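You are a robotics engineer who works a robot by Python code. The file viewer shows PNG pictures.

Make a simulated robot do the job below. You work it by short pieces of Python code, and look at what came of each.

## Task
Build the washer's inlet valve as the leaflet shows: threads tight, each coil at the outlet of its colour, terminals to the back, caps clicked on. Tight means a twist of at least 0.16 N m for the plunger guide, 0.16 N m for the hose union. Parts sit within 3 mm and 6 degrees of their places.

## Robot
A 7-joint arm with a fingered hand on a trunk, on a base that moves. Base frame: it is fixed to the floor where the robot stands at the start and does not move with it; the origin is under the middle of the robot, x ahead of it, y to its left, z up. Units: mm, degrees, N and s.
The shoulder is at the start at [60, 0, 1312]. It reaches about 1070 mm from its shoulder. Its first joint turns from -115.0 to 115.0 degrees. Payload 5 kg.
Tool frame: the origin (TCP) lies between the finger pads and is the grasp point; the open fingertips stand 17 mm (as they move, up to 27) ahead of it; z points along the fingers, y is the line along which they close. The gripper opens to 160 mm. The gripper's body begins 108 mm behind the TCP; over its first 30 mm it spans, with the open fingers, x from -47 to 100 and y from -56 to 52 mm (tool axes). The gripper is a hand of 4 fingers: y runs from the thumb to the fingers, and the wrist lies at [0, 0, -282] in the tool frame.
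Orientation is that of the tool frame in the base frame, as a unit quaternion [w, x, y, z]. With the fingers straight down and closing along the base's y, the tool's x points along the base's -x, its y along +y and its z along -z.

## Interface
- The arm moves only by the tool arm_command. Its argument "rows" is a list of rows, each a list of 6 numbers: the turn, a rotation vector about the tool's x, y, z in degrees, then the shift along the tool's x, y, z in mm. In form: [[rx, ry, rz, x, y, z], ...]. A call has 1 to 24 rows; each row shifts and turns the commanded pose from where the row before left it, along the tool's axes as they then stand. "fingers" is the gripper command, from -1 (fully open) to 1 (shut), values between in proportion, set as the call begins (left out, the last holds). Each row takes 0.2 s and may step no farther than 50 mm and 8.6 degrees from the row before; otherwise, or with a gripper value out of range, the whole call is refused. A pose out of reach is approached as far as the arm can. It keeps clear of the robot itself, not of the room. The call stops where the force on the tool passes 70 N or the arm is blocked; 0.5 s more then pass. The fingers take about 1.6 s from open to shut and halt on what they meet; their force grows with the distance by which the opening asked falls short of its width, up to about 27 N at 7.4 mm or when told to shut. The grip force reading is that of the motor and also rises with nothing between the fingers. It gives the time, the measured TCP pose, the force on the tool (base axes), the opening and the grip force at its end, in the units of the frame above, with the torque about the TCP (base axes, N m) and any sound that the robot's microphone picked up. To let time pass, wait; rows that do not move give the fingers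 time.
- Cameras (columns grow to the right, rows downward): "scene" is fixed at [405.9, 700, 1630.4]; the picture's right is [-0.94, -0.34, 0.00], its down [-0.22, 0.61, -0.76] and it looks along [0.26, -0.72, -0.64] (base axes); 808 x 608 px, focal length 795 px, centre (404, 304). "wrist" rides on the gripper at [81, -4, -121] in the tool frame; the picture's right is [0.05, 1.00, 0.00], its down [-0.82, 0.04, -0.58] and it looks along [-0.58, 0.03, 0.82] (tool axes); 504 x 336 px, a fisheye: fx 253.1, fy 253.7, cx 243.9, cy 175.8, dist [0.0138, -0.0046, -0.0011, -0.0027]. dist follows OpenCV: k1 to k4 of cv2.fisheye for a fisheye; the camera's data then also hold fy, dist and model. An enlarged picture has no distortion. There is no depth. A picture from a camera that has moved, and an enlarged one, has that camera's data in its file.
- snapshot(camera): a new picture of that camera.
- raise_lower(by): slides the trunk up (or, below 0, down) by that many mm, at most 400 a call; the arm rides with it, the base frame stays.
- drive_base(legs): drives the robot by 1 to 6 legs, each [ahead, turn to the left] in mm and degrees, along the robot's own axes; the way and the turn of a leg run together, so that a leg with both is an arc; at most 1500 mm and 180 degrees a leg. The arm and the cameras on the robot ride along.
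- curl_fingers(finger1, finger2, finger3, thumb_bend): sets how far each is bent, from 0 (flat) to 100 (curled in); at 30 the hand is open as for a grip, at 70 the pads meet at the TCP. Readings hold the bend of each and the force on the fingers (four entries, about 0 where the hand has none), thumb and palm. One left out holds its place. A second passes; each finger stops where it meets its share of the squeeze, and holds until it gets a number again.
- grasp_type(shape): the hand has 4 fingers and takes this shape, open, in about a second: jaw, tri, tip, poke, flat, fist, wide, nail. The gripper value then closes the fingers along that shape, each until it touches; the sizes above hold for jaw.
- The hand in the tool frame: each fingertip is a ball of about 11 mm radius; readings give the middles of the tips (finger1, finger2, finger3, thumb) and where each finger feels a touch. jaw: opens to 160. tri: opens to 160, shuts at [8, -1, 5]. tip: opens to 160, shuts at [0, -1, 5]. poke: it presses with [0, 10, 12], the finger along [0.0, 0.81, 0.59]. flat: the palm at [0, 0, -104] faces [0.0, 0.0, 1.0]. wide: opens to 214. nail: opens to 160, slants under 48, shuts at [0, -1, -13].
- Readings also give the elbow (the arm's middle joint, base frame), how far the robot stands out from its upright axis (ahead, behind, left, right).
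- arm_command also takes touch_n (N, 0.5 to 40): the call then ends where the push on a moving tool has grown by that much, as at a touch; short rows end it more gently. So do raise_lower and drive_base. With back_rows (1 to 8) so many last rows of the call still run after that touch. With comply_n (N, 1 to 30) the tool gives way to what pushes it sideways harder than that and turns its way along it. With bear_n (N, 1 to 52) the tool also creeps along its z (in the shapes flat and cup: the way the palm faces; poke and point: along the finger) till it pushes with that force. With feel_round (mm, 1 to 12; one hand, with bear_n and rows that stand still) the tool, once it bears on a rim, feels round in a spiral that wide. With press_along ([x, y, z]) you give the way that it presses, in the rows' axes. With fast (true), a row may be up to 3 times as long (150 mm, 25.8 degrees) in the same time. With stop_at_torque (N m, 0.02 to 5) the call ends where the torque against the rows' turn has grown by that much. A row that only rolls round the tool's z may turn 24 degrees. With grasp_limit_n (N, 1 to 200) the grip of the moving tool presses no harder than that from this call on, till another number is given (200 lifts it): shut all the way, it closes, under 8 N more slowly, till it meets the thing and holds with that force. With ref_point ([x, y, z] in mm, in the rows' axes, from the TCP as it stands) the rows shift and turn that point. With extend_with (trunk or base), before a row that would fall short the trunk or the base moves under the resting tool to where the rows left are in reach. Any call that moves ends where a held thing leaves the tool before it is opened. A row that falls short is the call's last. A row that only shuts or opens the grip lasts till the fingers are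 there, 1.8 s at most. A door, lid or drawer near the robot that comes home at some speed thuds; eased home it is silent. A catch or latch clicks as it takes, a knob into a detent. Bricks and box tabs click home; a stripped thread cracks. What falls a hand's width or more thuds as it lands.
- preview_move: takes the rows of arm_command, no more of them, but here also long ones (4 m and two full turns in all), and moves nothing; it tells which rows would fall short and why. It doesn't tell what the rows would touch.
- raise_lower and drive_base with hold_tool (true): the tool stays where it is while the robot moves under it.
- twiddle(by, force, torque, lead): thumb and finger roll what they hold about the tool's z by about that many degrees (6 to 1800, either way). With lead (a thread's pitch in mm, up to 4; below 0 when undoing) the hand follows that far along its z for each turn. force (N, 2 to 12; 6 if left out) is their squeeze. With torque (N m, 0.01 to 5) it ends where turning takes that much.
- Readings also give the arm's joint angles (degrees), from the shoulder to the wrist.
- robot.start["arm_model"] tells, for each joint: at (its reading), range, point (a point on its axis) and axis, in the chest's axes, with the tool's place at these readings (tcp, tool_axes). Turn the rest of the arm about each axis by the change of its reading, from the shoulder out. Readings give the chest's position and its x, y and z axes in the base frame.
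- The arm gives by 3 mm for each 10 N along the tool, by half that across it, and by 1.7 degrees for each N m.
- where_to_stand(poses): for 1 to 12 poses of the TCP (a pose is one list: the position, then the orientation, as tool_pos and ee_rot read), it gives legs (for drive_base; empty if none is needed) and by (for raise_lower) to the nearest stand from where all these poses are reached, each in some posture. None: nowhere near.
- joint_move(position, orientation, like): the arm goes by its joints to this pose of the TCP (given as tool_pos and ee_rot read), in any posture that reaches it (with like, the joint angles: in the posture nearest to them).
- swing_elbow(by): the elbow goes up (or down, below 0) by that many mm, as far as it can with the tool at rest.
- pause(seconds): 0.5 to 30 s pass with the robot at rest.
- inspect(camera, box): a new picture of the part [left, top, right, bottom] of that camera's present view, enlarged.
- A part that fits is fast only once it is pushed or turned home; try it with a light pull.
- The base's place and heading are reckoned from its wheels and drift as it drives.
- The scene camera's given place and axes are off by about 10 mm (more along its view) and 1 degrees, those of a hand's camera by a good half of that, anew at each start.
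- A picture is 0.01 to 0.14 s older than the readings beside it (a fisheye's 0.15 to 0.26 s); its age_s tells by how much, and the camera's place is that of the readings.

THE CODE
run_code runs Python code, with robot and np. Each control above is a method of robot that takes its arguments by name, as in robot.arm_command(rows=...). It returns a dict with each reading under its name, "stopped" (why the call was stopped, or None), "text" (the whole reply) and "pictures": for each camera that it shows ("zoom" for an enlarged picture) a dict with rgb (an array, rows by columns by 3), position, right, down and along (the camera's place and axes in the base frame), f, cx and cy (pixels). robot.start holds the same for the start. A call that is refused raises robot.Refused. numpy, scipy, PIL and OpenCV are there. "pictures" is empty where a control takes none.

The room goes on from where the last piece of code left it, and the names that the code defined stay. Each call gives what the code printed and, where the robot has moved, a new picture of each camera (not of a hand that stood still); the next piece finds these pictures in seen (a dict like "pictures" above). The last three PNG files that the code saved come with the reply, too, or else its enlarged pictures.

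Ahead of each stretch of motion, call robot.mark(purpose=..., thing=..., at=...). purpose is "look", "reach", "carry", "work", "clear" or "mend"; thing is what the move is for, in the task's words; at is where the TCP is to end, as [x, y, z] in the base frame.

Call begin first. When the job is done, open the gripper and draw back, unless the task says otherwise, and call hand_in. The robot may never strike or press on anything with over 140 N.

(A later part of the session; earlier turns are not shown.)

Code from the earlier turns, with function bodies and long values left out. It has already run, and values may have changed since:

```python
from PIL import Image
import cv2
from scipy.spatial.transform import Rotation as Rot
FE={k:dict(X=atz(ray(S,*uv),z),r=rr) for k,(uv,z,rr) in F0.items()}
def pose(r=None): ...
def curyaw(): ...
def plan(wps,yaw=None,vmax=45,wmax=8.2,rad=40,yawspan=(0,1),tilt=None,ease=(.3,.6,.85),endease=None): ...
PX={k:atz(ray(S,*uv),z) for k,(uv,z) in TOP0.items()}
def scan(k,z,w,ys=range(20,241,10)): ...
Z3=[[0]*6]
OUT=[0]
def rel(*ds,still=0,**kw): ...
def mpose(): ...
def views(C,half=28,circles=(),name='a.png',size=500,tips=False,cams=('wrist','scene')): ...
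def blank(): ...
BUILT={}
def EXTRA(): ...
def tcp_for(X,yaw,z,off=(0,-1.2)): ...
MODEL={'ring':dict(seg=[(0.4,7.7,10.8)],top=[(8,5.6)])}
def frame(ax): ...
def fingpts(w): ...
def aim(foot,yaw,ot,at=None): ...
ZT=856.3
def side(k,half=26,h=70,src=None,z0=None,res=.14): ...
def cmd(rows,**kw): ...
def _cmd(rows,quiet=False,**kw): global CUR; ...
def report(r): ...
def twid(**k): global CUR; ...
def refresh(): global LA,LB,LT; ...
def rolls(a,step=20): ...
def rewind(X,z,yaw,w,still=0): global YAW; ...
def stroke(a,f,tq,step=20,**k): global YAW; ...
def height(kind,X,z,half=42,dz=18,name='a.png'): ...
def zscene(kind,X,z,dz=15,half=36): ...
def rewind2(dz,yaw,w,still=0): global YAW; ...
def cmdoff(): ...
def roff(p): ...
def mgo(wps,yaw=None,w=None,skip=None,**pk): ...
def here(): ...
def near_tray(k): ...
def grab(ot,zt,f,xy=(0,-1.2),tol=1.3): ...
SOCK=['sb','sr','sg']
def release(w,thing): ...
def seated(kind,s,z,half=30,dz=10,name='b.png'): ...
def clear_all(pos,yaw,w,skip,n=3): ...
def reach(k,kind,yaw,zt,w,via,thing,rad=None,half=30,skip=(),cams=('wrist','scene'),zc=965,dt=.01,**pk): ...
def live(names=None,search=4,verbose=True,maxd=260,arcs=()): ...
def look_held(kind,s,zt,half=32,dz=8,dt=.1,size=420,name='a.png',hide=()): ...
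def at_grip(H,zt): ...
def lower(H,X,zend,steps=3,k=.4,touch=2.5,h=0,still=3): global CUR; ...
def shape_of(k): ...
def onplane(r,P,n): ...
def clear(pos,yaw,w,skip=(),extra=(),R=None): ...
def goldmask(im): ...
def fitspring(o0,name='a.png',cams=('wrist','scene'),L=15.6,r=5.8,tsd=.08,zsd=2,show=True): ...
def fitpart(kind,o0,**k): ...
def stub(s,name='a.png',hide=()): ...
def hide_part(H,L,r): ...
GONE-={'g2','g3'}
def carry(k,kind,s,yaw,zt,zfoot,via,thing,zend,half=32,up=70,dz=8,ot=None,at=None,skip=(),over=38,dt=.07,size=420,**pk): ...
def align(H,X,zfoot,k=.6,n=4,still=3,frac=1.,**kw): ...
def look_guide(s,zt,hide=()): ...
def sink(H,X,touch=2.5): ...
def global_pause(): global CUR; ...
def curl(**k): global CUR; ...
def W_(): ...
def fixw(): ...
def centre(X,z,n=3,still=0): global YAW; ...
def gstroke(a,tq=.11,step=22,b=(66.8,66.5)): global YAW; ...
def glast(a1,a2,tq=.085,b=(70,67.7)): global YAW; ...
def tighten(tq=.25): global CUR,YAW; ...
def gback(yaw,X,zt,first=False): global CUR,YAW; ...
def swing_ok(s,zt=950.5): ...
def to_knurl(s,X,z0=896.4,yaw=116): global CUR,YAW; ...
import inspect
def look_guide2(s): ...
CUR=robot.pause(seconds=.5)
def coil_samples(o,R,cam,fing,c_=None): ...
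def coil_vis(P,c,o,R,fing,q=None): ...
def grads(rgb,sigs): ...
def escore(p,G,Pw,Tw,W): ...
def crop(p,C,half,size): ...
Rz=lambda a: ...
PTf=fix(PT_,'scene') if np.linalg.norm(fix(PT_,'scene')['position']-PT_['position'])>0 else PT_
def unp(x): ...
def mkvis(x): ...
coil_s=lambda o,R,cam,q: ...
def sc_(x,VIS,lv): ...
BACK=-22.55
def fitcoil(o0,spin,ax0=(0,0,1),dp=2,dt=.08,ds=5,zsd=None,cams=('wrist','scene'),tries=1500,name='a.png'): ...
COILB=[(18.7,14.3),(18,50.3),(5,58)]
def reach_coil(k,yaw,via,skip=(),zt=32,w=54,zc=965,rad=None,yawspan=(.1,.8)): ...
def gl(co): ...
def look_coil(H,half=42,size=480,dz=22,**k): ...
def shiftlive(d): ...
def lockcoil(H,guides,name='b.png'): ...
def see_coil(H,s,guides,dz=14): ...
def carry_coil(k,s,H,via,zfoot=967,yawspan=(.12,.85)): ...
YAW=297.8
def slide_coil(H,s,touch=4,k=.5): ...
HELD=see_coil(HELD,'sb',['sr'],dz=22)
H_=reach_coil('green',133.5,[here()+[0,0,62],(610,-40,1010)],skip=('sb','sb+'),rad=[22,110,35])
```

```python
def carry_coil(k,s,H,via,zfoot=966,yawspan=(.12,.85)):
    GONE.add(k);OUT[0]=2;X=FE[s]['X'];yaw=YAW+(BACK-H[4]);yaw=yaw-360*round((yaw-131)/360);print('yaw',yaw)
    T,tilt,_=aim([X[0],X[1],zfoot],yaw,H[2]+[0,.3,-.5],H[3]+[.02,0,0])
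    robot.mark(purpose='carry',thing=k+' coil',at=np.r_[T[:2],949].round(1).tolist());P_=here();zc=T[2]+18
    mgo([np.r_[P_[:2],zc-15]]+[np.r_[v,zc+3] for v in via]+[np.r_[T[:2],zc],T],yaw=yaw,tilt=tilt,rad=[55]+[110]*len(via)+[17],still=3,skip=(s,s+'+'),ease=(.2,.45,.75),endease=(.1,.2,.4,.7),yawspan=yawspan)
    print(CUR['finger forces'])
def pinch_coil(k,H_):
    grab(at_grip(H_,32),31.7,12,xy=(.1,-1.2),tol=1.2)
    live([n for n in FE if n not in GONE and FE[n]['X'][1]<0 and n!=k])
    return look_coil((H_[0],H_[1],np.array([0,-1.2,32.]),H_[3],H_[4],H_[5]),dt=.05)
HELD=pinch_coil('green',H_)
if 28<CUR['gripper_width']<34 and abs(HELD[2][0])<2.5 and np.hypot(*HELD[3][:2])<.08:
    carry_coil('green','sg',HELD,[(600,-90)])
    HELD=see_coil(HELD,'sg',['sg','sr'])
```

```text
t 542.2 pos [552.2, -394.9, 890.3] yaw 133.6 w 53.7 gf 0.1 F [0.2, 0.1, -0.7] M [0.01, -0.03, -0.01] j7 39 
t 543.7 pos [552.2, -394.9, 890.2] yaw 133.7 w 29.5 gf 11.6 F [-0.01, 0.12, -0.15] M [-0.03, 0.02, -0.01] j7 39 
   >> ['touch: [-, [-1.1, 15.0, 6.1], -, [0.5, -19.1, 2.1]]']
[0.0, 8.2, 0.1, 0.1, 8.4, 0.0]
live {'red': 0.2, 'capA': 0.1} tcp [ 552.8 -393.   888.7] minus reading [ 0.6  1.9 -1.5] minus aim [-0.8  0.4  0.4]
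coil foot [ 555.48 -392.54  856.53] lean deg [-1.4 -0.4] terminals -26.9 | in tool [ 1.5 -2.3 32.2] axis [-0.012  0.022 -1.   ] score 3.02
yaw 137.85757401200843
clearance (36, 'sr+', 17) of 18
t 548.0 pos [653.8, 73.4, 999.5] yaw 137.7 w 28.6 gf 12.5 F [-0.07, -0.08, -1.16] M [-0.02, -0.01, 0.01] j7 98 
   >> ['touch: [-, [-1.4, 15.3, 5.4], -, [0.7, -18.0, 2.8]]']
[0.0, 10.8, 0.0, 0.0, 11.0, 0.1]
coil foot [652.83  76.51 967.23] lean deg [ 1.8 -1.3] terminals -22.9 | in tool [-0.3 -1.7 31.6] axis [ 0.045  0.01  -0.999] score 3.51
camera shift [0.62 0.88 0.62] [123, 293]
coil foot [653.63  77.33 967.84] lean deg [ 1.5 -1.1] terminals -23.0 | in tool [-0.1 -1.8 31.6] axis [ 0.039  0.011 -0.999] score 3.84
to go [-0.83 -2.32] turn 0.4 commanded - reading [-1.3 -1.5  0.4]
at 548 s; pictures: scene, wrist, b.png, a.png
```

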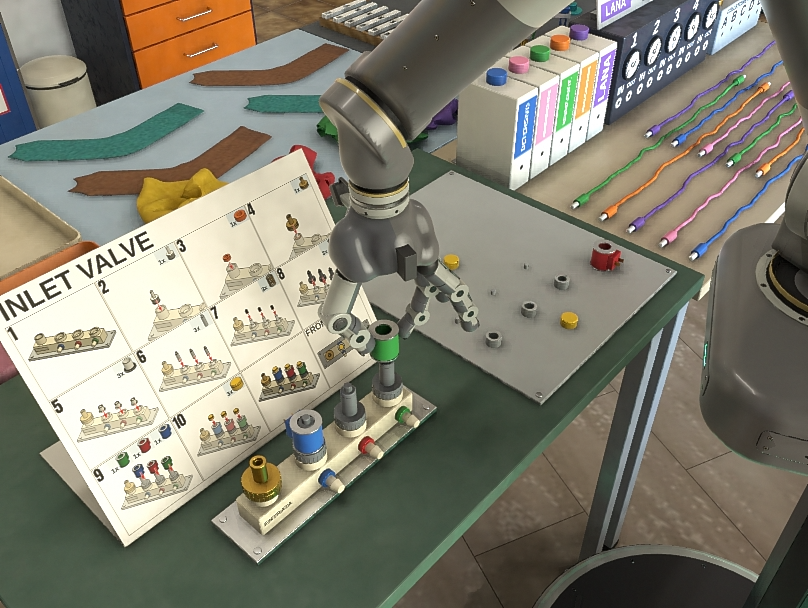

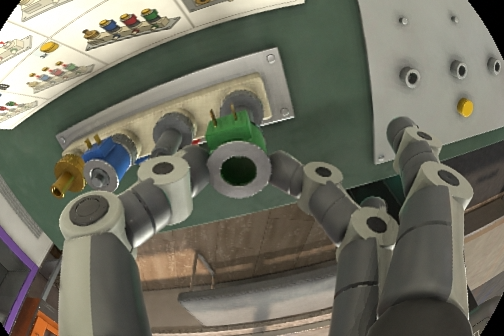

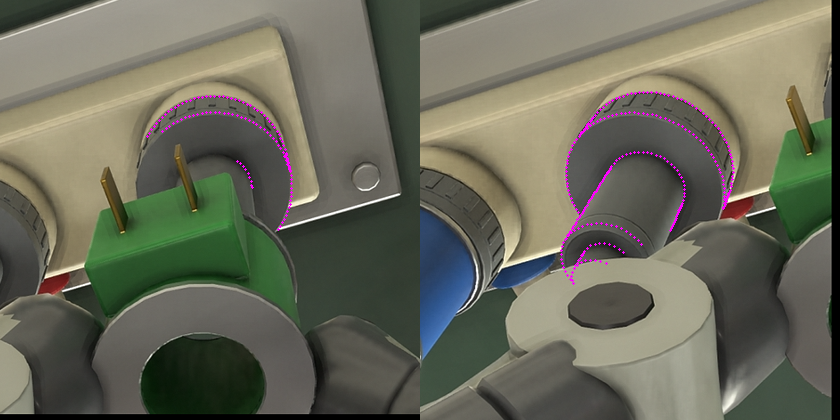

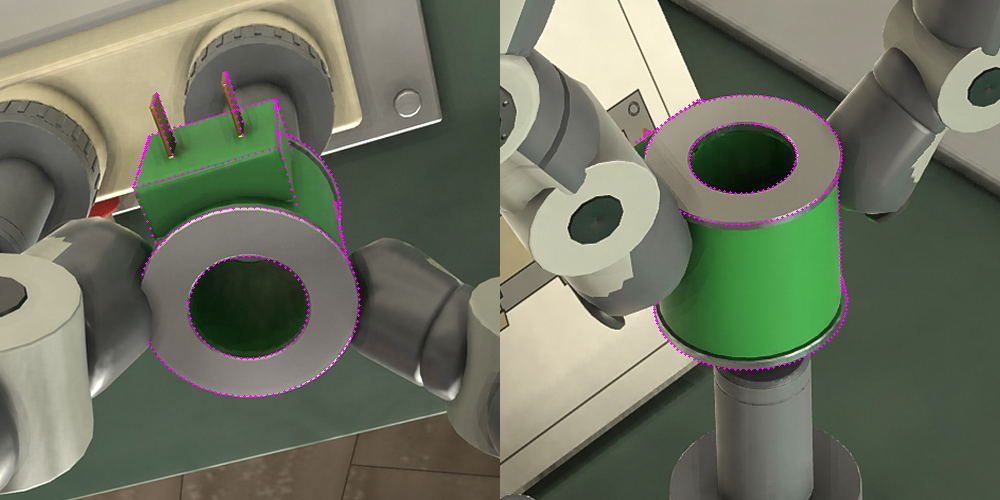

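```python
align(HELD,FE['sg']['X'],956.5)
HELD=see_coil(HELD,'sg',['sg','sr'])
if np.linalg.norm(FE['sg']['X'][:2]-HELD[0][:2])<2 and np.hypot(*HELD[1][:2])<.025:
    z=slide_coil(HELD,'sg')
    HELD=see_coil(HELD,'sg',['sr'],dz=22)
```

```text
t 549.6 pos [652.6, 71.8, 988.4] yaw 137.8 w 28.6 gf 12.0 F [0.28, 0.02, -0.89] M [0.03, 0.01, -0.01] j7 99 
   >> ['touch: [-, [-1.6, 15.1, 6.1], -, [0.6, -17.3, 3.0]]']
coil foot [653.43  74.54 955.48] lean deg [ 0.2 -0.2] terminals -23.0 | in tool [-0.3 -1.8 31.7] axis [ 0.044  0.012 -0.999] score 3.67
camera shift [0.21 0.45 1.05] [82, 211]
coil foot [653.72  74.96 956.57] lean deg [ 0.1 -0.1] terminals -23.0 | in tool [-0.2 -1.8 31.7] axis [ 0.042  0.013 -0.999] score 3.82
to go [-0.92  0.05] turn 0.5 commanded - reading [-0.8 -0.6 -0.1]
shift [-0.53  0.33  0.  ] (11, 'sr+')
t 553.1 pos [651.7, 70.8, 949.2] yaw 137.8 w 28.5 gf 12.3 F [-0.43, 1.17, 2.14] M [0.01, 0.05, -0.02] j7 96 
   >> ['touch: [-, [-1.4, 15.3, 6.4], -, [0.4, -18.3, 2.6]]']
foot z about 917.4
coil foot [651.41  74.23 917.27] lean deg [ 0.9 -0.1] terminals -23.2 | in tool [-0.5 -1.6 31.2] axis [ 0.05   0.007 -0.999] score 3.52
camera shift [0.68 0.51 0.65] [132]
coil foot [652.04  74.78 917.93] lean deg [ 0.9 -0.3] terminals -21.8 | in tool [-0.6 -1.6 31.2] axis [ 0.053  0.008 -0.999] score 3.66
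to go [0.76 0.24] turn -0.8 commanded - reading [-1.   0.4 -1.7]
at 553 s; pictures: scene, wrist, b.png, a.png
```

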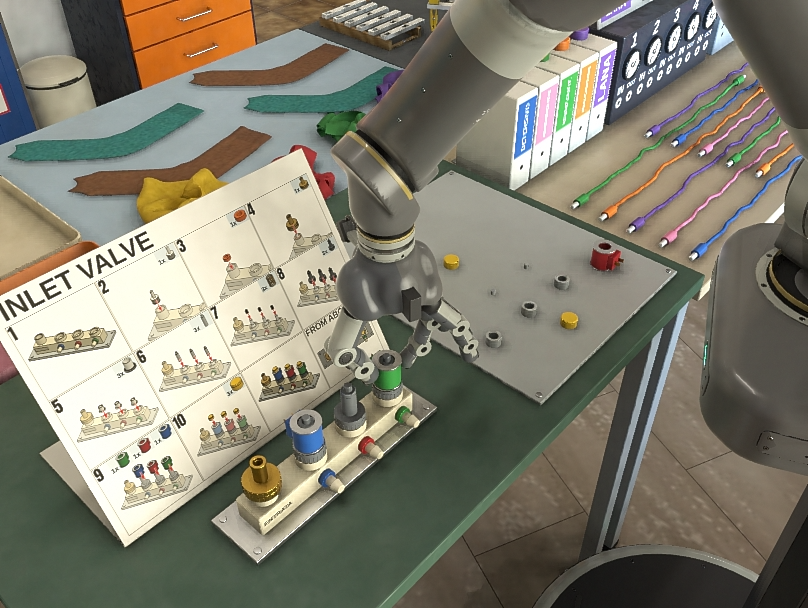

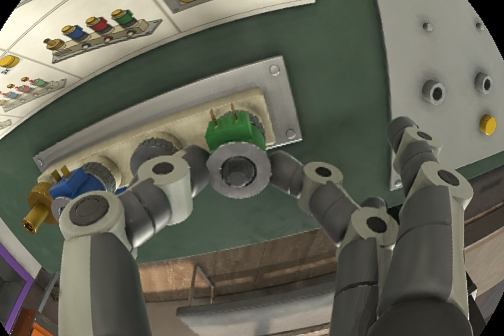

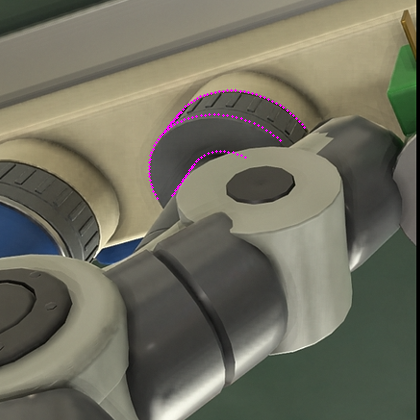

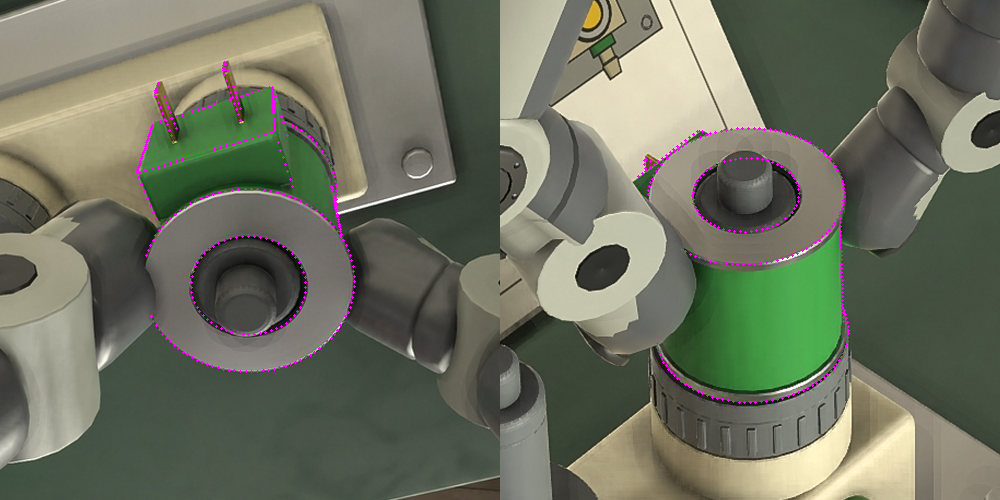

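```python
BUILT['sg']=COILB
T=tcp_for(PX['red'],312,ZT+32)
rows,y1,path=plan([here()+[0,0,62],(540,-70,1005),np.r_[T[:2],965],T],312,rad=[22,110,35],yawspan=(.1,.83),endease=(.15,.3,.5,.75))
def merge(rows,n=2):
    out=[]
    for i in range(0,len(rows),n):
        p=np.zeros(3);R=np.eye(3)
        for q in rows[i:i+n]: p=p+R@np.array(q[3:]);R=R@Rot.from_rotvec(np.radians(q[:3])).as_matrix()
        out.append([float(x) for x in np.r_[np.degrees(Rot.from_matrix(R).as_rotvec()),p]])
    return out
print(len(rows),robot.preview_move(rows=merge(rows))['text'])
print([j['range'] for j in robot.start['arm_model']['joints']] if 'joints' in robot.start['arm_model'] else robot.start['arm_model'])
OUT[0]=2
print([(y,clear(np.r_[FE['sr']['X'][:2],948.7],y,w,(),[e for e in EXTRA() if not e[0].startswith('sr')])) for y in(127,129,131) for w in(30,42)])
blank()
```

```text
29 every row is in reach
fingertips at the last pose, as now bent (base frame): [[495.0, -239.0, 882.0], [462.0, -310.0, 882.0], [535.0, -284.0, 884.0], [425.0, -343.0, 884.0]]
{'at': [60.97, 26.47, -34.0, 116.71, 8.36, 49.97, 148.71], 'range': [[-112.0, 112.0], [-18.0, 155.0], [-147.0, 147.0], [2.0, 147.0], [-164.0, 164.0], [-164.0, 164.0], [-172.0, 172.0]], 'point': [[60.0, 0.1, -99.9], [60.0, 0.1, 0.1], [85.1, -45.1, 104.0], [138.6, -187.0, 331.8], [117.2, -298.5, 264.7], [60.5, -471.4, 69.0], [60.5, -471.5, -1.0]], 'axis': [[0.0, -0.0001, -1.0], [0.8743, 0.4853, 0.0], [0.2163, -0.3896, 0.8952], [0.9678, -0.0354, -0.2492], [-0.2122, -0.647, -0.7323], [0.74, -0.4498, -0.5], [0.0001, -0.0002, -1.0]], 'slides': [False, False, False, False, False, False, False], 'tcp': [60.5, -471.5, -212.8], 'tool_axes': [[-1.0, 0.0, -0.0001], [0.0, 1.0, -0.0002], [0.0001, -0.0002, -1.0]]}
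[(127, (8, 'sb+')), (127, (6, 'sb+')), (129, (7, 'sg+')), (129, (5, 'sb+')), (131, (6, 'sg+')), (131, (4, 'sb+'))]
at 553 s; pictures: scene, wrist, n.png
```

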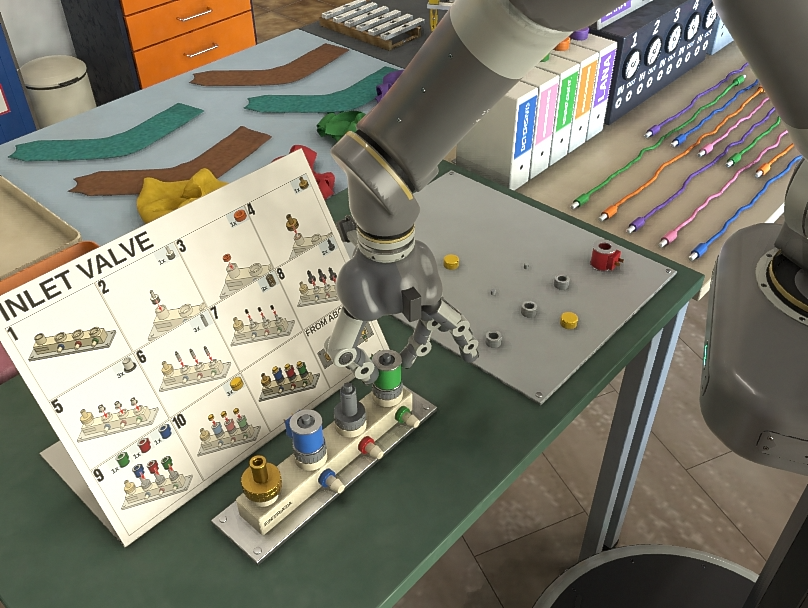

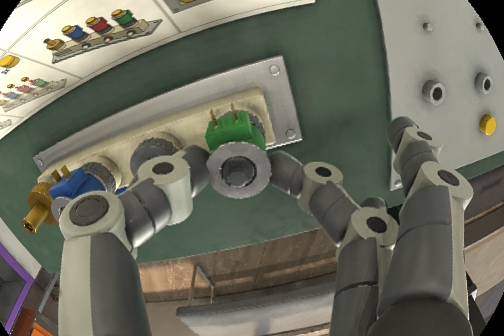

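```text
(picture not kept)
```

```python
release(44,'green coil')
H_=reach_coil('red',311.5,[here()+[0,0,62],(540,-70,1005)],skip=('sg','sg+'),rad=[22,110,35],yawspan=(.1,.83))
print(cmdoff())
```

```text
t 554.8 pos [649.8, 70.0, 947.7] yaw 137.8 w 44.4 gf 0.1 F [0.04, 0.32, 0.84] M [0.0, -0.02, -0.03] j7 96 
clearance (10, 'sr+', 0) of 29
t 560.2 pos [457.8, -289.8, 972.1] yaw 307.5 w 53.8 gf 0.1 F [-0.7, -0.6, 0.3] M [-0.03, 0.0, 0.06] j7 -106 
t 561.9 pos [443.9, -327.6, 890.2] yaw 311.1 w 54.0 gf 0.1 F [0.23, -0.11, -0.26] M [0.02, 0.0, 0.01] j7 -118 
live {'red': 0.1, 'capC': 0.1} tcp [ 443.5 -324.1  889.4] minus reading [-0.4  3.5 -0.8] minus aim [-2.8  2.1  1.1]
coil foot [ 445.46 -327.21  856.41] lean deg [-0.1  0.2] terminals 160.0 | in tool [-3.4 -0.4 33. ] axis [-0.001 -0.003 -1.   ] score 3.21
[1.18379948 0.32731753 0.03397741]
at 562 s; pictures: scene, wrist, a.png
```

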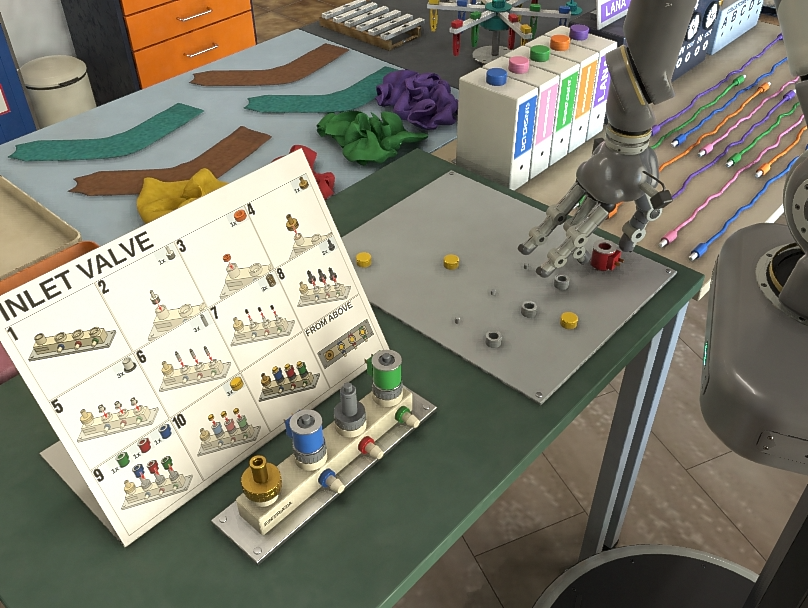

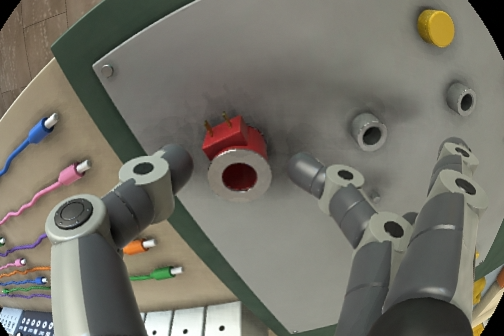

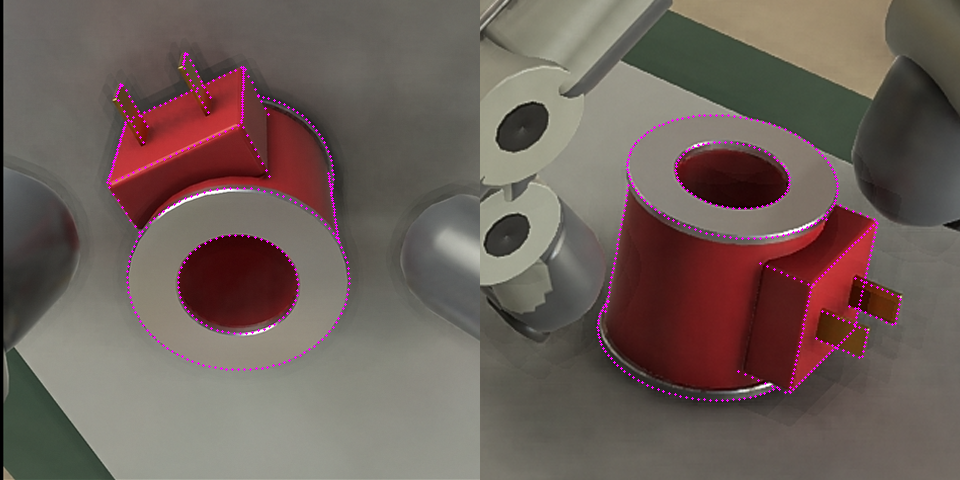

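```python
src=inspect.getsource(lockcoil).replace("""        if len(P): GD""","""        if BUILT[s] is COILB:
            o3=np.r_[FE[s]['X'][:2],917.3];R3=Rz(BACK);P,T,_,c3=coil_samples(o3,R3,p['position'],hide);v3=coil_vis(P,c3,o3,R3,hide);P=P[v3]@R3.T+o3-o2;T=T[v3]@R3.T
        if len(P): GD""");exec(src)
g=at_grip(H_,32);cmd([[0,0,-1.5,float(g[0]-.1),float(g[1]+1.2)*.6,float(g[2]-32)]])
cmd(Z3,fingers=1,grasp_limit_n=12);print(CUR['finger forces']);YAW=curyaw()%360
live([n for n in FE if n not in GONE and FE[n]['X'][1]<0 and n!='red'])
HELD=look_coil((H_[0],H_[1],np.array([0,-1.2,32.]),H_[3],H_[4],H_[5]),dt=.05)
if 27<CUR['gripper_width']<34 and abs(HELD[2][0])<2.5 and np.hypot(*HELD[3][:2])<.08:
    HELD=HELD[:2]+(np.array([-.6,-1.8,HELD[2][2]]),np.array([.025,HELD[3][1]*.8,-1.]))+HELD[4:]
    carry_coil('red','sr',HELD,[(570,-60)],yawspan=(.12,.8))
    HELD=see_coil(HELD,'sr',['sr','sg','sb'])
```

```text
t 562.6 pos [447.3, -329.8, 888.7] yaw 312.6 w 54.0 gf 0.0 F [-0.6, 0.4, -0.1] M [0.0, -0.02, -0.03] j7 -119 
t 564.3 pos [447.4, -329.8, 888.5] yaw 312.6 w 29.7 gf 12.0 F [0.0, -0.04, 0.26] M [0.0, 0.02, 0.02] j7 -119 
   >> ['touch: [-, [1.3, 15.5, 6.0], -, [1.8, -18.2, 3.1]]']
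[0.1, 10.8, 0.0, 0.1, 10.6, 0.0]
live {'capC': 0.1} tcp [ 445.6 -327.   889. ] minus reading [-1.8  2.8  0.5] minus aim [-0.5 -0.5  0.6]
coil foot [ 445.52 -329.16  855.97] lean deg [-0.3  2.1] terminals 159.6 | in tool [-1.3 -1.4 33. ] axis [ 0.025  0.018 -1.   ] score 3.25
yaw 130.43066296962033
clearance (13, 'hplA', 0) of 32
t 569.6 pos [602.0, -7.4, 1020.6] yaw 150.4 w 29.7 gf 11.9 F [-0.1, -0.2, -0.8] M [0.0, 0.03, -0.02] j7 89 
   >> ['touch: [-, [1.2, 16.9, 5.4], -, [2.1, -17.4, 4.1]]']
t 571.8 pos [674.9, 133.8, 999.8] yaw 130.5 w 29.6 gf 12.1 F [0.23, 0.33, -0.82] M [-0.01, 0.04, 0.01] j7 117 
   >> ['touch: [-, [1.3, 16.2, 6.5], -, [1.7, -18.7, 3.9]]']
[0.0, 10.3, 0.0, 0.1, 10.2, 0.0]
coil foot [676.32 135.5  968.83] lean deg [-0.1  0.1] terminals -22.0 | in tool [-0.3 -1.1 30.8] axis [ 0.038  0.01  -0.999] score 3.67
camera shift [0.6  0.09 0.22] [140, 381, 240]
coil foot [677.07 135.49 969.1 ] lean deg [-0.3  0.2] terminals -22.0 | in tool [-0.1 -1.1 30.8] axis [ 0.034  0.012 -0.999] score 3.87
to go [ 0.68 -0.58] turn -0.6 commanded - reading [ 1.8 -1.6 -0.1]
at 572 s; pictures: scene, wrist, b.png, a.png
```

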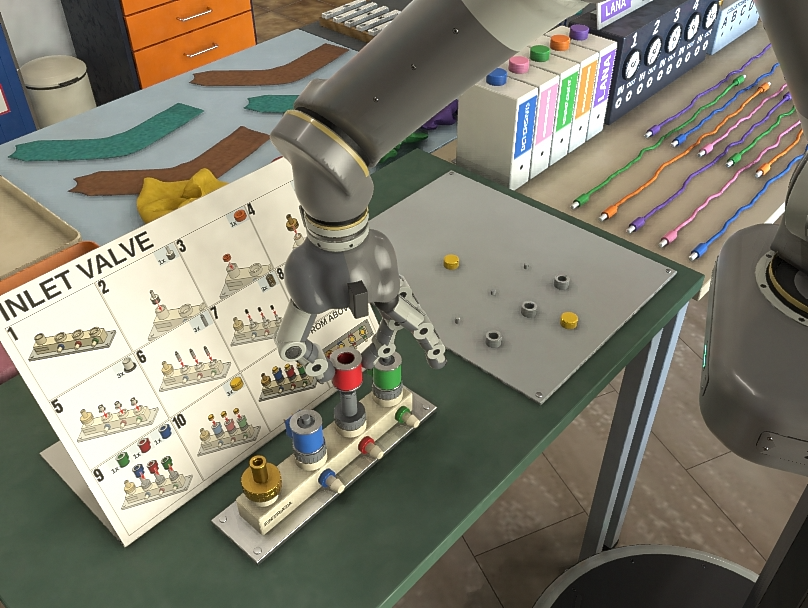

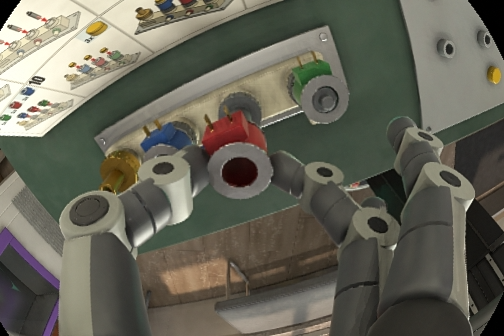

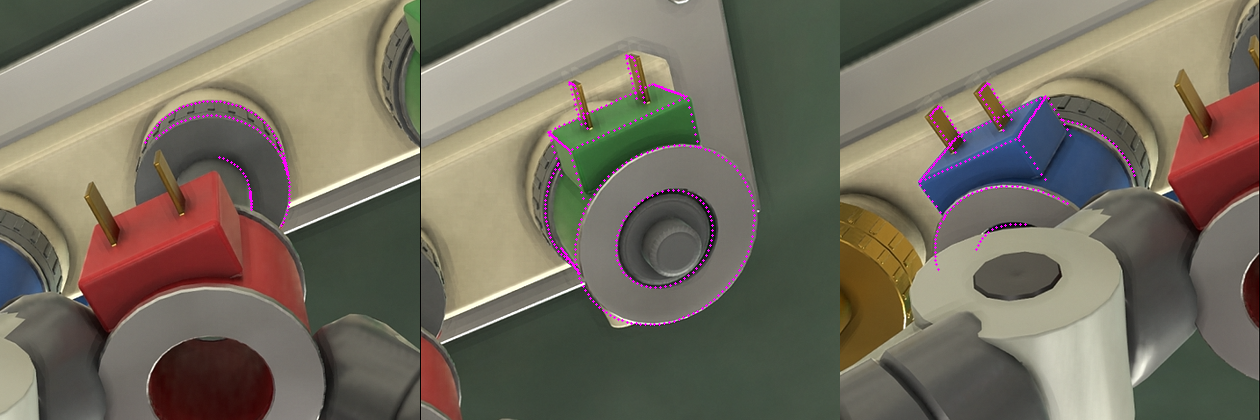

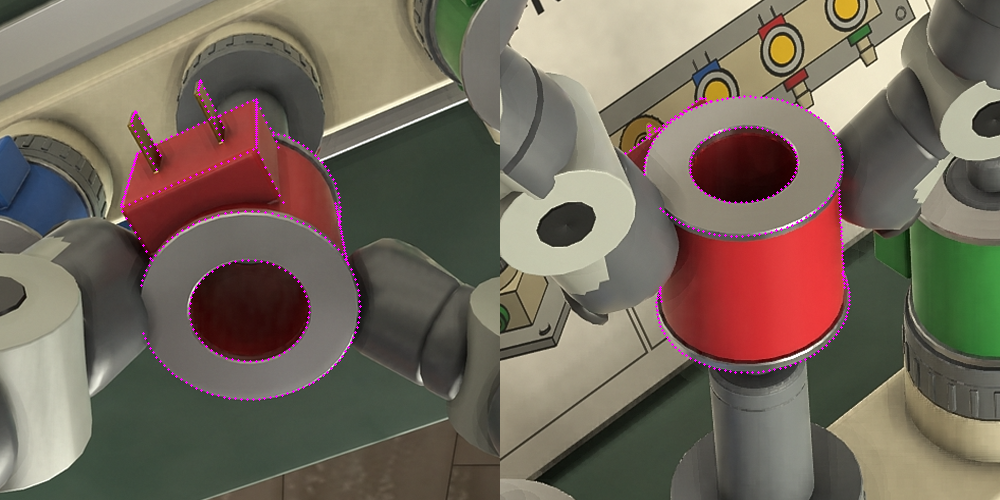

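```python
X=FE['sr']['X'];co=cmdoff();d=np.r_[X[:2]-HELD[0][:2],0]-.6*np.clip(co,-2,2)*[1,1,0];dz=HELD[0][2]-915.3
w_=np.array([.5,.9,.8,.6,.5,.7]+[1]*6+[.8,.6,.4,.35,.35]);w_=w_/w_.sum()*dz;p0=CUR['tool_pos'][2]
print(d,clear(np.r_[X[:2],948],YAW,30,(),[e for e in EXTRA() if not e[0].startswith('sr')],R=pose()[1]))
rel(*[(d[0]*(i==0),d[1]*(i==0),-z) for i,z in enumerate(w_)],touch_n=4,still=2)
global_pause();print('foot z about',round(HELD[0][2]+CUR['tool_pos'][2]-p0,1))
HELD=see_coil(HELD,'sr',['sg','sb'],dz=22)
```

```text
[-0.37038142  0.41016555  0.        ] (6, 'sb+')
t 576.0 pos [676.2, 132.4, 948.4] yaw 130.5 w 29.7 gf 11.8 F [-0.4, -0.2, 0.6] M [-0.04, 0.0, 0.0] j7 114 STOP stopped in row 18: the force on the tool changed by as much as was asked; the commanded pose now lies on the row's line, as far along as the tool got
   >> ['touch: [-, [1.6, 16.2, 5.6], -, [1.7, -18.1, 3.9]]']
   at rest F [-0.11, -0.23, 1.17] [676.2, 132.4, 948.4]
foot z about 917.7
coil foot [676.76 134.65 917.23] lean deg [ 0.3 -0.6] terminals -21.9 | in tool [-0.4 -1.2 30.7] axis [ 0.049  0.011 -0.999] score 3.64
camera shift [ 0.12  1.12 -0.06] [384, 165]
coil foot [676.72 135.62 917.6 ] lean deg [ 1.  -0.7] terminals -21.4 | in tool [-0.4 -1.  30.2] axis [ 0.058  0.003 -0.998] score 3.75
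to go [ 1.03 -0.71] turn -1.1 commanded - reading [ 0.5  0.4 -0.7]
at 577 s; pictures: scene, wrist, b.png, a.png
```

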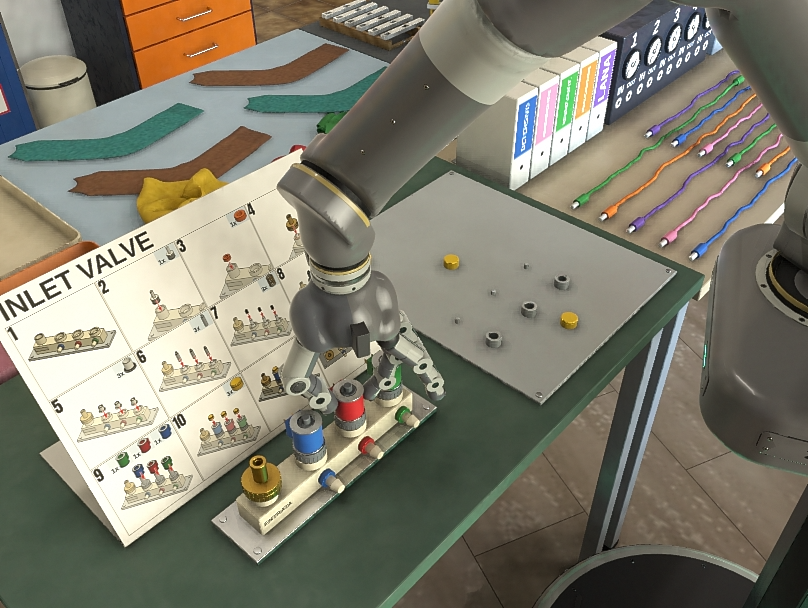

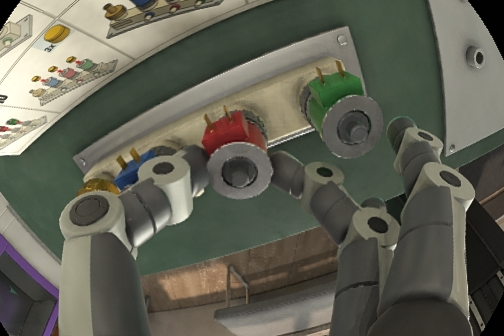

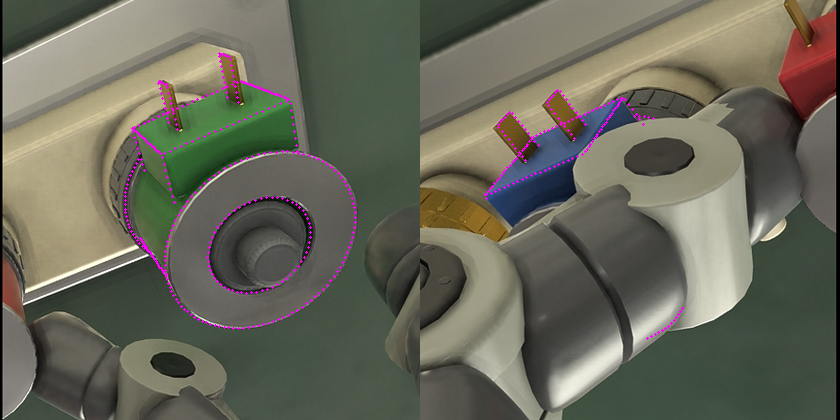

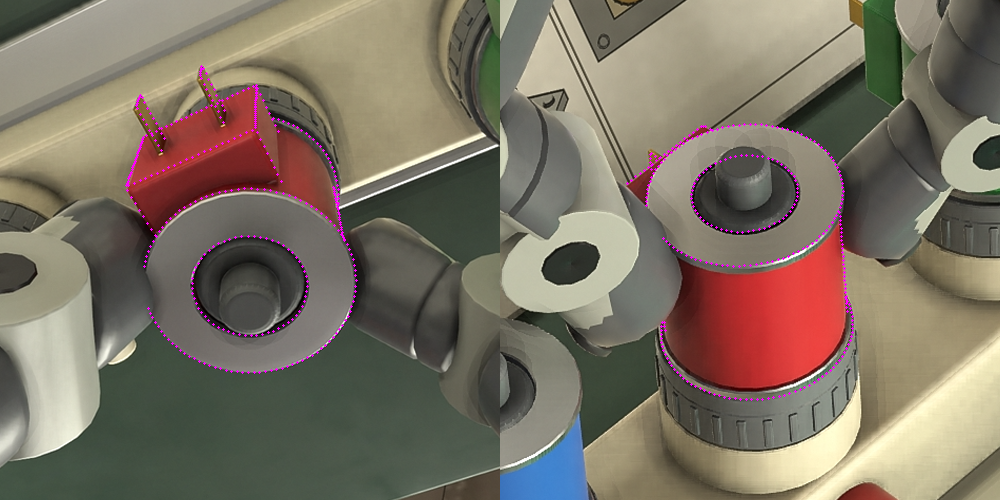

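```python
BUILT['sr']=COILB;OUT[0]=2
for k in('capA','capB','capC'): scan(k,ZT+17,42,range(80,161,8))
OUT[0]=0
for k in('capA','capB','capC'): scan(k,ZT+17,42,range(80,161,8))
OUT[0]=2
CAPB=[(18.7,14.3),(18,50.3),(12,63)]
keepB=dict(BUILT)
for s in SOCK: BUILT[s]=CAPB
for s in SOCK: print(s,' '.join('%d:%d%s'%((y,)+clear(np.r_[FE[s]['X'][:2],970],y,34,(),[e for e in EXTRA() if not e[0].startswith(s)])) for y in range(100,136,5)))
BUILT.update(keepB)
ims=[cv2.resize(crop(PTf,np.r_[PX[k][:2],ZT+6],22,400)['rgb'],(400,400)) for k in('capA','capB','capC')]
Image.fromarray(np.hstack(ims)).save('a.png')
```

```text
capA 80:0peg1 88:2peg0 96:5peg0 104:16peg0 112:10peg0 120:3peg0 128:4peg0 136:15peg0 144:28peg0 152:42peg0 160:56peg0
capB 80:13capA 88:3capA 96:4capA 104:13capA 112:10capA 120:2capA 128:5capA 136:17capA 144:32capA 152:45capA 160:59capA
capC 80:1hplB 88:1hplB 96:2hplB 104:5hplB 112:8hplB 120:13hplB 128:18hplB 136:22hplB 144:27hplB 152:27hplA 160:15hplA
capA 80:16hplB 88:17peg0 96:16peg0 104:23peg0 112:20peg0 120:16peg0 128:20peg0 136:30peg0 144:44peg0 152:59peg0 160:73peg0
capB 80:17capA 88:9capA 96:8capA 104:14capA 112:11capA 120:8capA 128:10capA 136:21capA 144:37capA 152:53capA 160:68leaflet
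capC 80:1hplB 88:1hplB 96:2hplB 104:5hplB 112:8hplB 120:13hplB 128:18hplB 136:22hplB 144:27hplB 152:32hplB 160:37hplB
sb 100:29sr+ 105:26sr+ 110:24sr+ 115:22sr+ 120:20sr+ 125:16sg+ 130:9sg+ 135:1sg+
sr 100:26sb+ 105:24sb+ 110:22sb+ 115:20sb+ 120:17sb+ 125:15sb+ 130:14sb+ 135:12sb+
sg 100:27sr+ 105:24sr+ 110:22sr+ 115:20sr+ 120:18sr+ 125:16sr+ 130:14sr+ 135:12sr+
at 577 s; pictures: a.png
```

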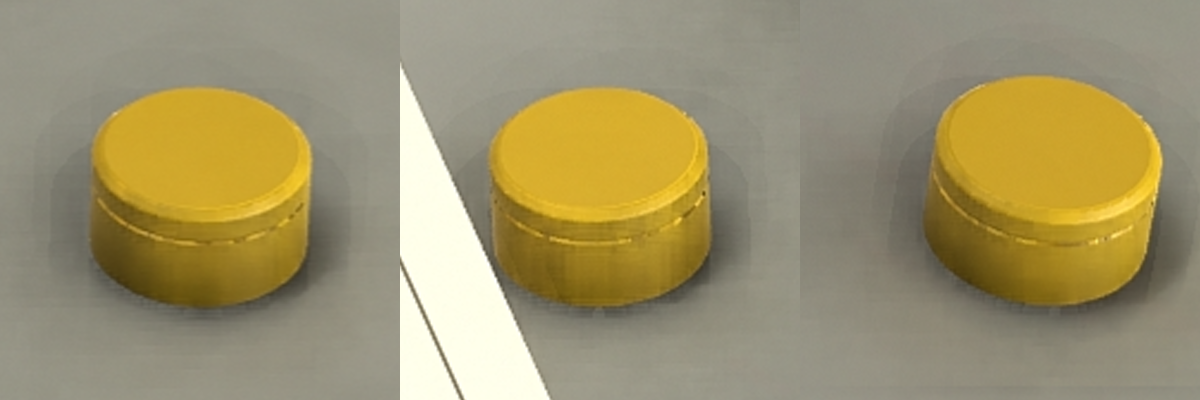

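```python
release(42,'red coil')
MODEL['cap']={'seg':[(0.1,11.6,12,'bs')],'top':[(12.5,11)]}
H_=reach('capA','cap',106,21.5,42,[here()+[0,0,62],(625,-50,1000)],'cap',skip=('sr','sr+'),zc=950,half=32,rad=[22,110,35],yawspan=(.15,.75))
print(cmdoff())
```

```text
t 578.2 pos [676.2, 132.4, 948.1] yaw 130.5 w 42.3 gf 0.0 F [0.09, 0.1, 0.54] M [0.02, 0.03, 0.0] j7 114 
clearance (8, 'sb+', 0) of 15
t 582.0 pos [665.5, -251.1, 880.3] yaw 106.3 w 42.4 gf 0.0 F [-0.21, 0.0, 0.01] M [-0.01, 0.0, -0.01] j7 85 
live {'capA': 0.0, 'capB': 0.0} tcp [ 666.1 -249.5  878.8] minus reading [ 0.6  1.6 -1.5] minus aim [-0.5 -0.7  1. ]
cap foot [ 667.62 -248.24  856.94] lean deg [-0.1 -0.8] | in tool [-0.8 -1.8 21.8] axis [ 0.013  0.004 -1.   ] score 3.04 [130, 134]
[ 1.41   0.855 -1.775]
at 582 s; pictures: scene, wrist, a.png
```

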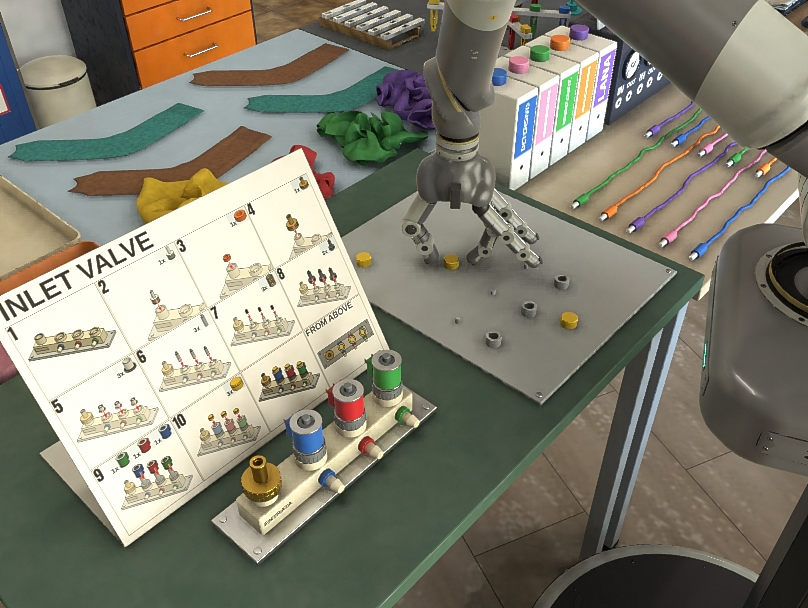

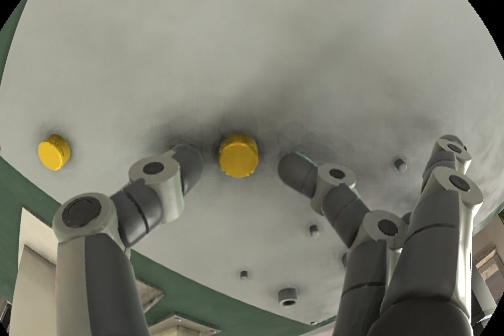

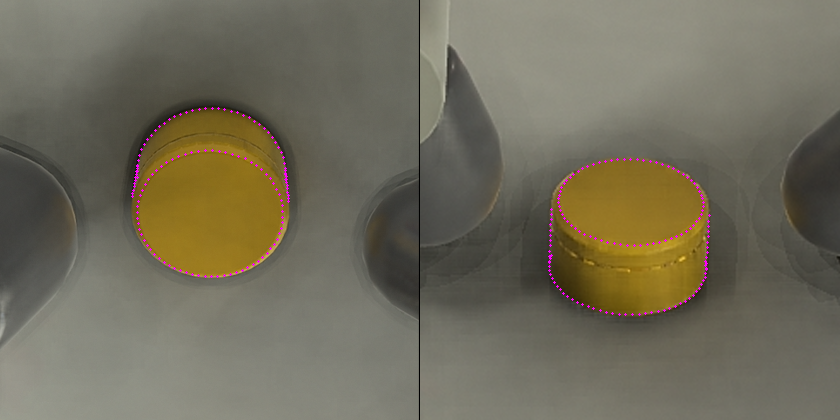

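```python
def pinch_cap(H,f=7,xy=(0,-1.0)):
    Pm,Rm=mpose();co=cmdoff();d=Rm@np.r_[H[2][0]-xy[0],H[2][1]-xy[1],0]-.6*np.clip(co,-2,2)*[1,1,0];dz=Pm[2]-ZT-15.6+min(co[2],0)*.5
    n=max(int(round(dz/1.1)),3);print('shift',d.round(1),round(dz,1))
    rel(*[(d[0]*(i==0),d[1]*(i==0),-dz/n) for i in range(n)],touch_n=1.5,still=2)
    cmd(Z3,fingers=1,grasp_limit_n=f);print(CUR['finger forces'],CUR['fingertips'])
def look_cap(f0=None,half=26,size=480,dt=.12,dz=6,cams=('wrist','scene'),dp=2):
    Pm,Rm=mpose();f=Pm+Rm@(np.array([0,-1,17.]) if f0 is None else f0);views(f+[0,0,dz],half=half,size=size)
    return fitpart('cap',f,dt=dt,dp=dp,cams=cams)
pinch_cap(H_)
live(['capB','capC']);HELD=look_cap()
```

```text
shift [-0.3  0.4  0. ] 6.0
t 583.7 pos [666.0, -250.9, 874.0] yaw 106.3 w 42.8 gf 0.1 F [-0.4, -0.6, 1.0] M [0.02, 0.01, 0.0] j7 85 STOP stopped in row 6: the force on the tool changed by as much as was asked; the commanded pose now lies on the row's line, as far along as the tool got
   >> ['touch: [-, -, -, [0.7, -37.6, 19.1]]']
t 585.2 pos [666.2, -250.9, 874.2] yaw 106.3 w 21.2 gf 6.7 F [-0.02, 0.12, 0.72] M [-0.02, -0.08, 0.03] j7 85 
   >> ['touch: [-, [0.1, 11.1, 5.8], -, [0.2, -13.1, 8.9]]']
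[0.0, 4.6, 0.0, 0.0, 5.2, 0.0] [[30.4, 118.6, -10.5], [-0.3, 20.1, 6.4], [-30.1, 120.1, -11.6], [-0.3, -21.4, 4.2]]
live {'capB': 0.2} tcp [ 666.  -249.2  874.3] minus reading [-0.2  1.7  0.1] minus aim 
cap foot [ 665.9  -249.22  857.17] lean deg [2.  0.5] | in tool [-0.1  0.1 17.1] axis [ 0.002 -0.038 -0.999] score 2.84 [114, 115]
at 585 s; pictures: scene, wrist, a.png
```

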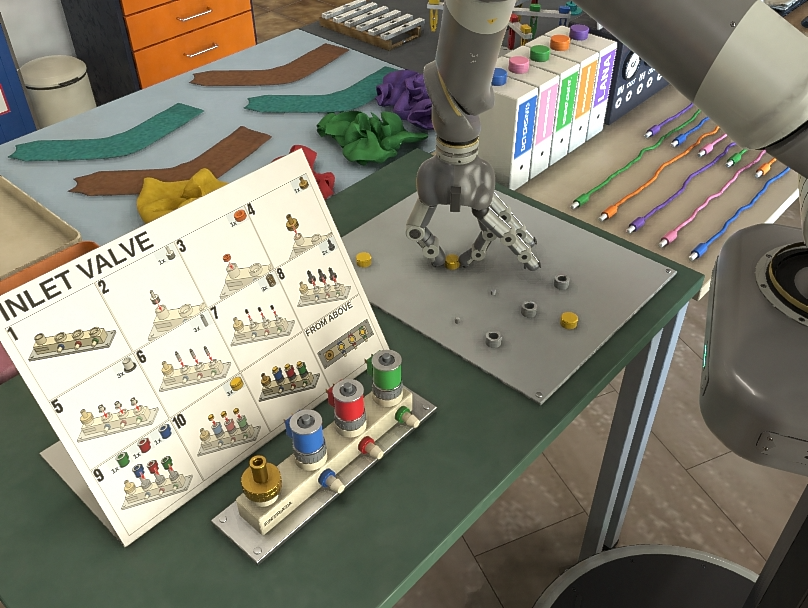

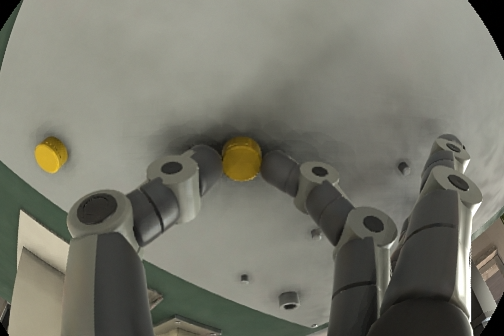

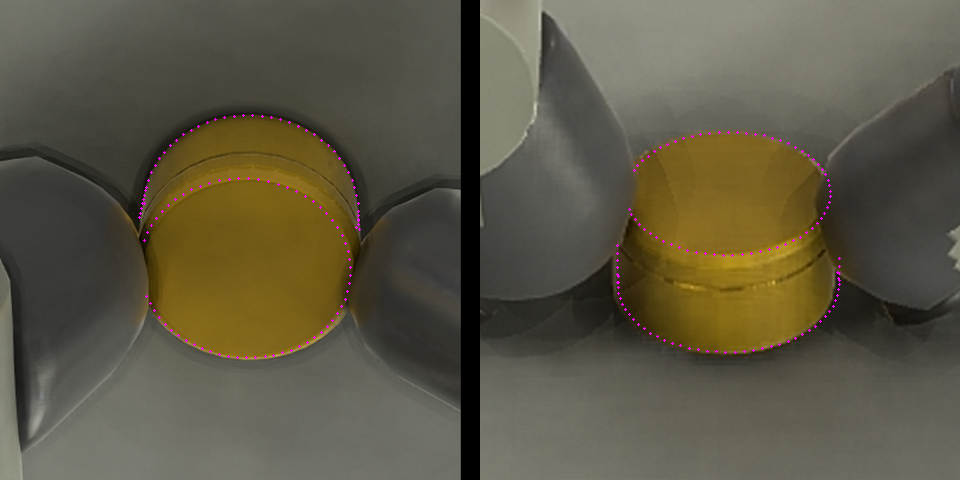

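```python
X=FE['sb']['X'];robot.mark(purpose='carry',thing='cap',at=[round(X[0]),round(X[1]),971])
rel((0,0,2),(0,0,4),(0,0,5),still=2);print(CUR['finger forces'],CUR['fingertips'])
live(['capB','capC']);HELD=look_cap(HELD[2])
```

```text
t 586.6 pos [665.5, -250.8, 884.8] yaw 106.3 w 20.1 gf 6.8 F [0.04, 0.03, -0.14] M [-0.01, 0.04, -0.01] j7 85 
   >> ['touch: [-, [-0.4, 10.9, 6.3], -, [-0.6, -11.5, 6.9]]']
[0.0, 5.7, 0.0, 0.0, 5.4, 0.1] [[30.5, 96.4, 4.0], [-0.3, 20.1, 6.4], [-30.2, 94.7, 4.2], [-0.3, -21.4, 4.2]]
live {'capB': 0.1} tcp [ 665.9 -249.3  885.1] minus reading [0.4 1.5 0.3] minus aim [-0.1 -0.1 -0.1]
cap foot [ 665.65 -249.15  867.77] lean deg [3.3 1.2] | in tool [-0.3  0.2 17.4] axis [-0.004 -0.063 -0.998] score 2.94 [104, 108]
at 587 s; pictures: scene, wrist, a.png
```

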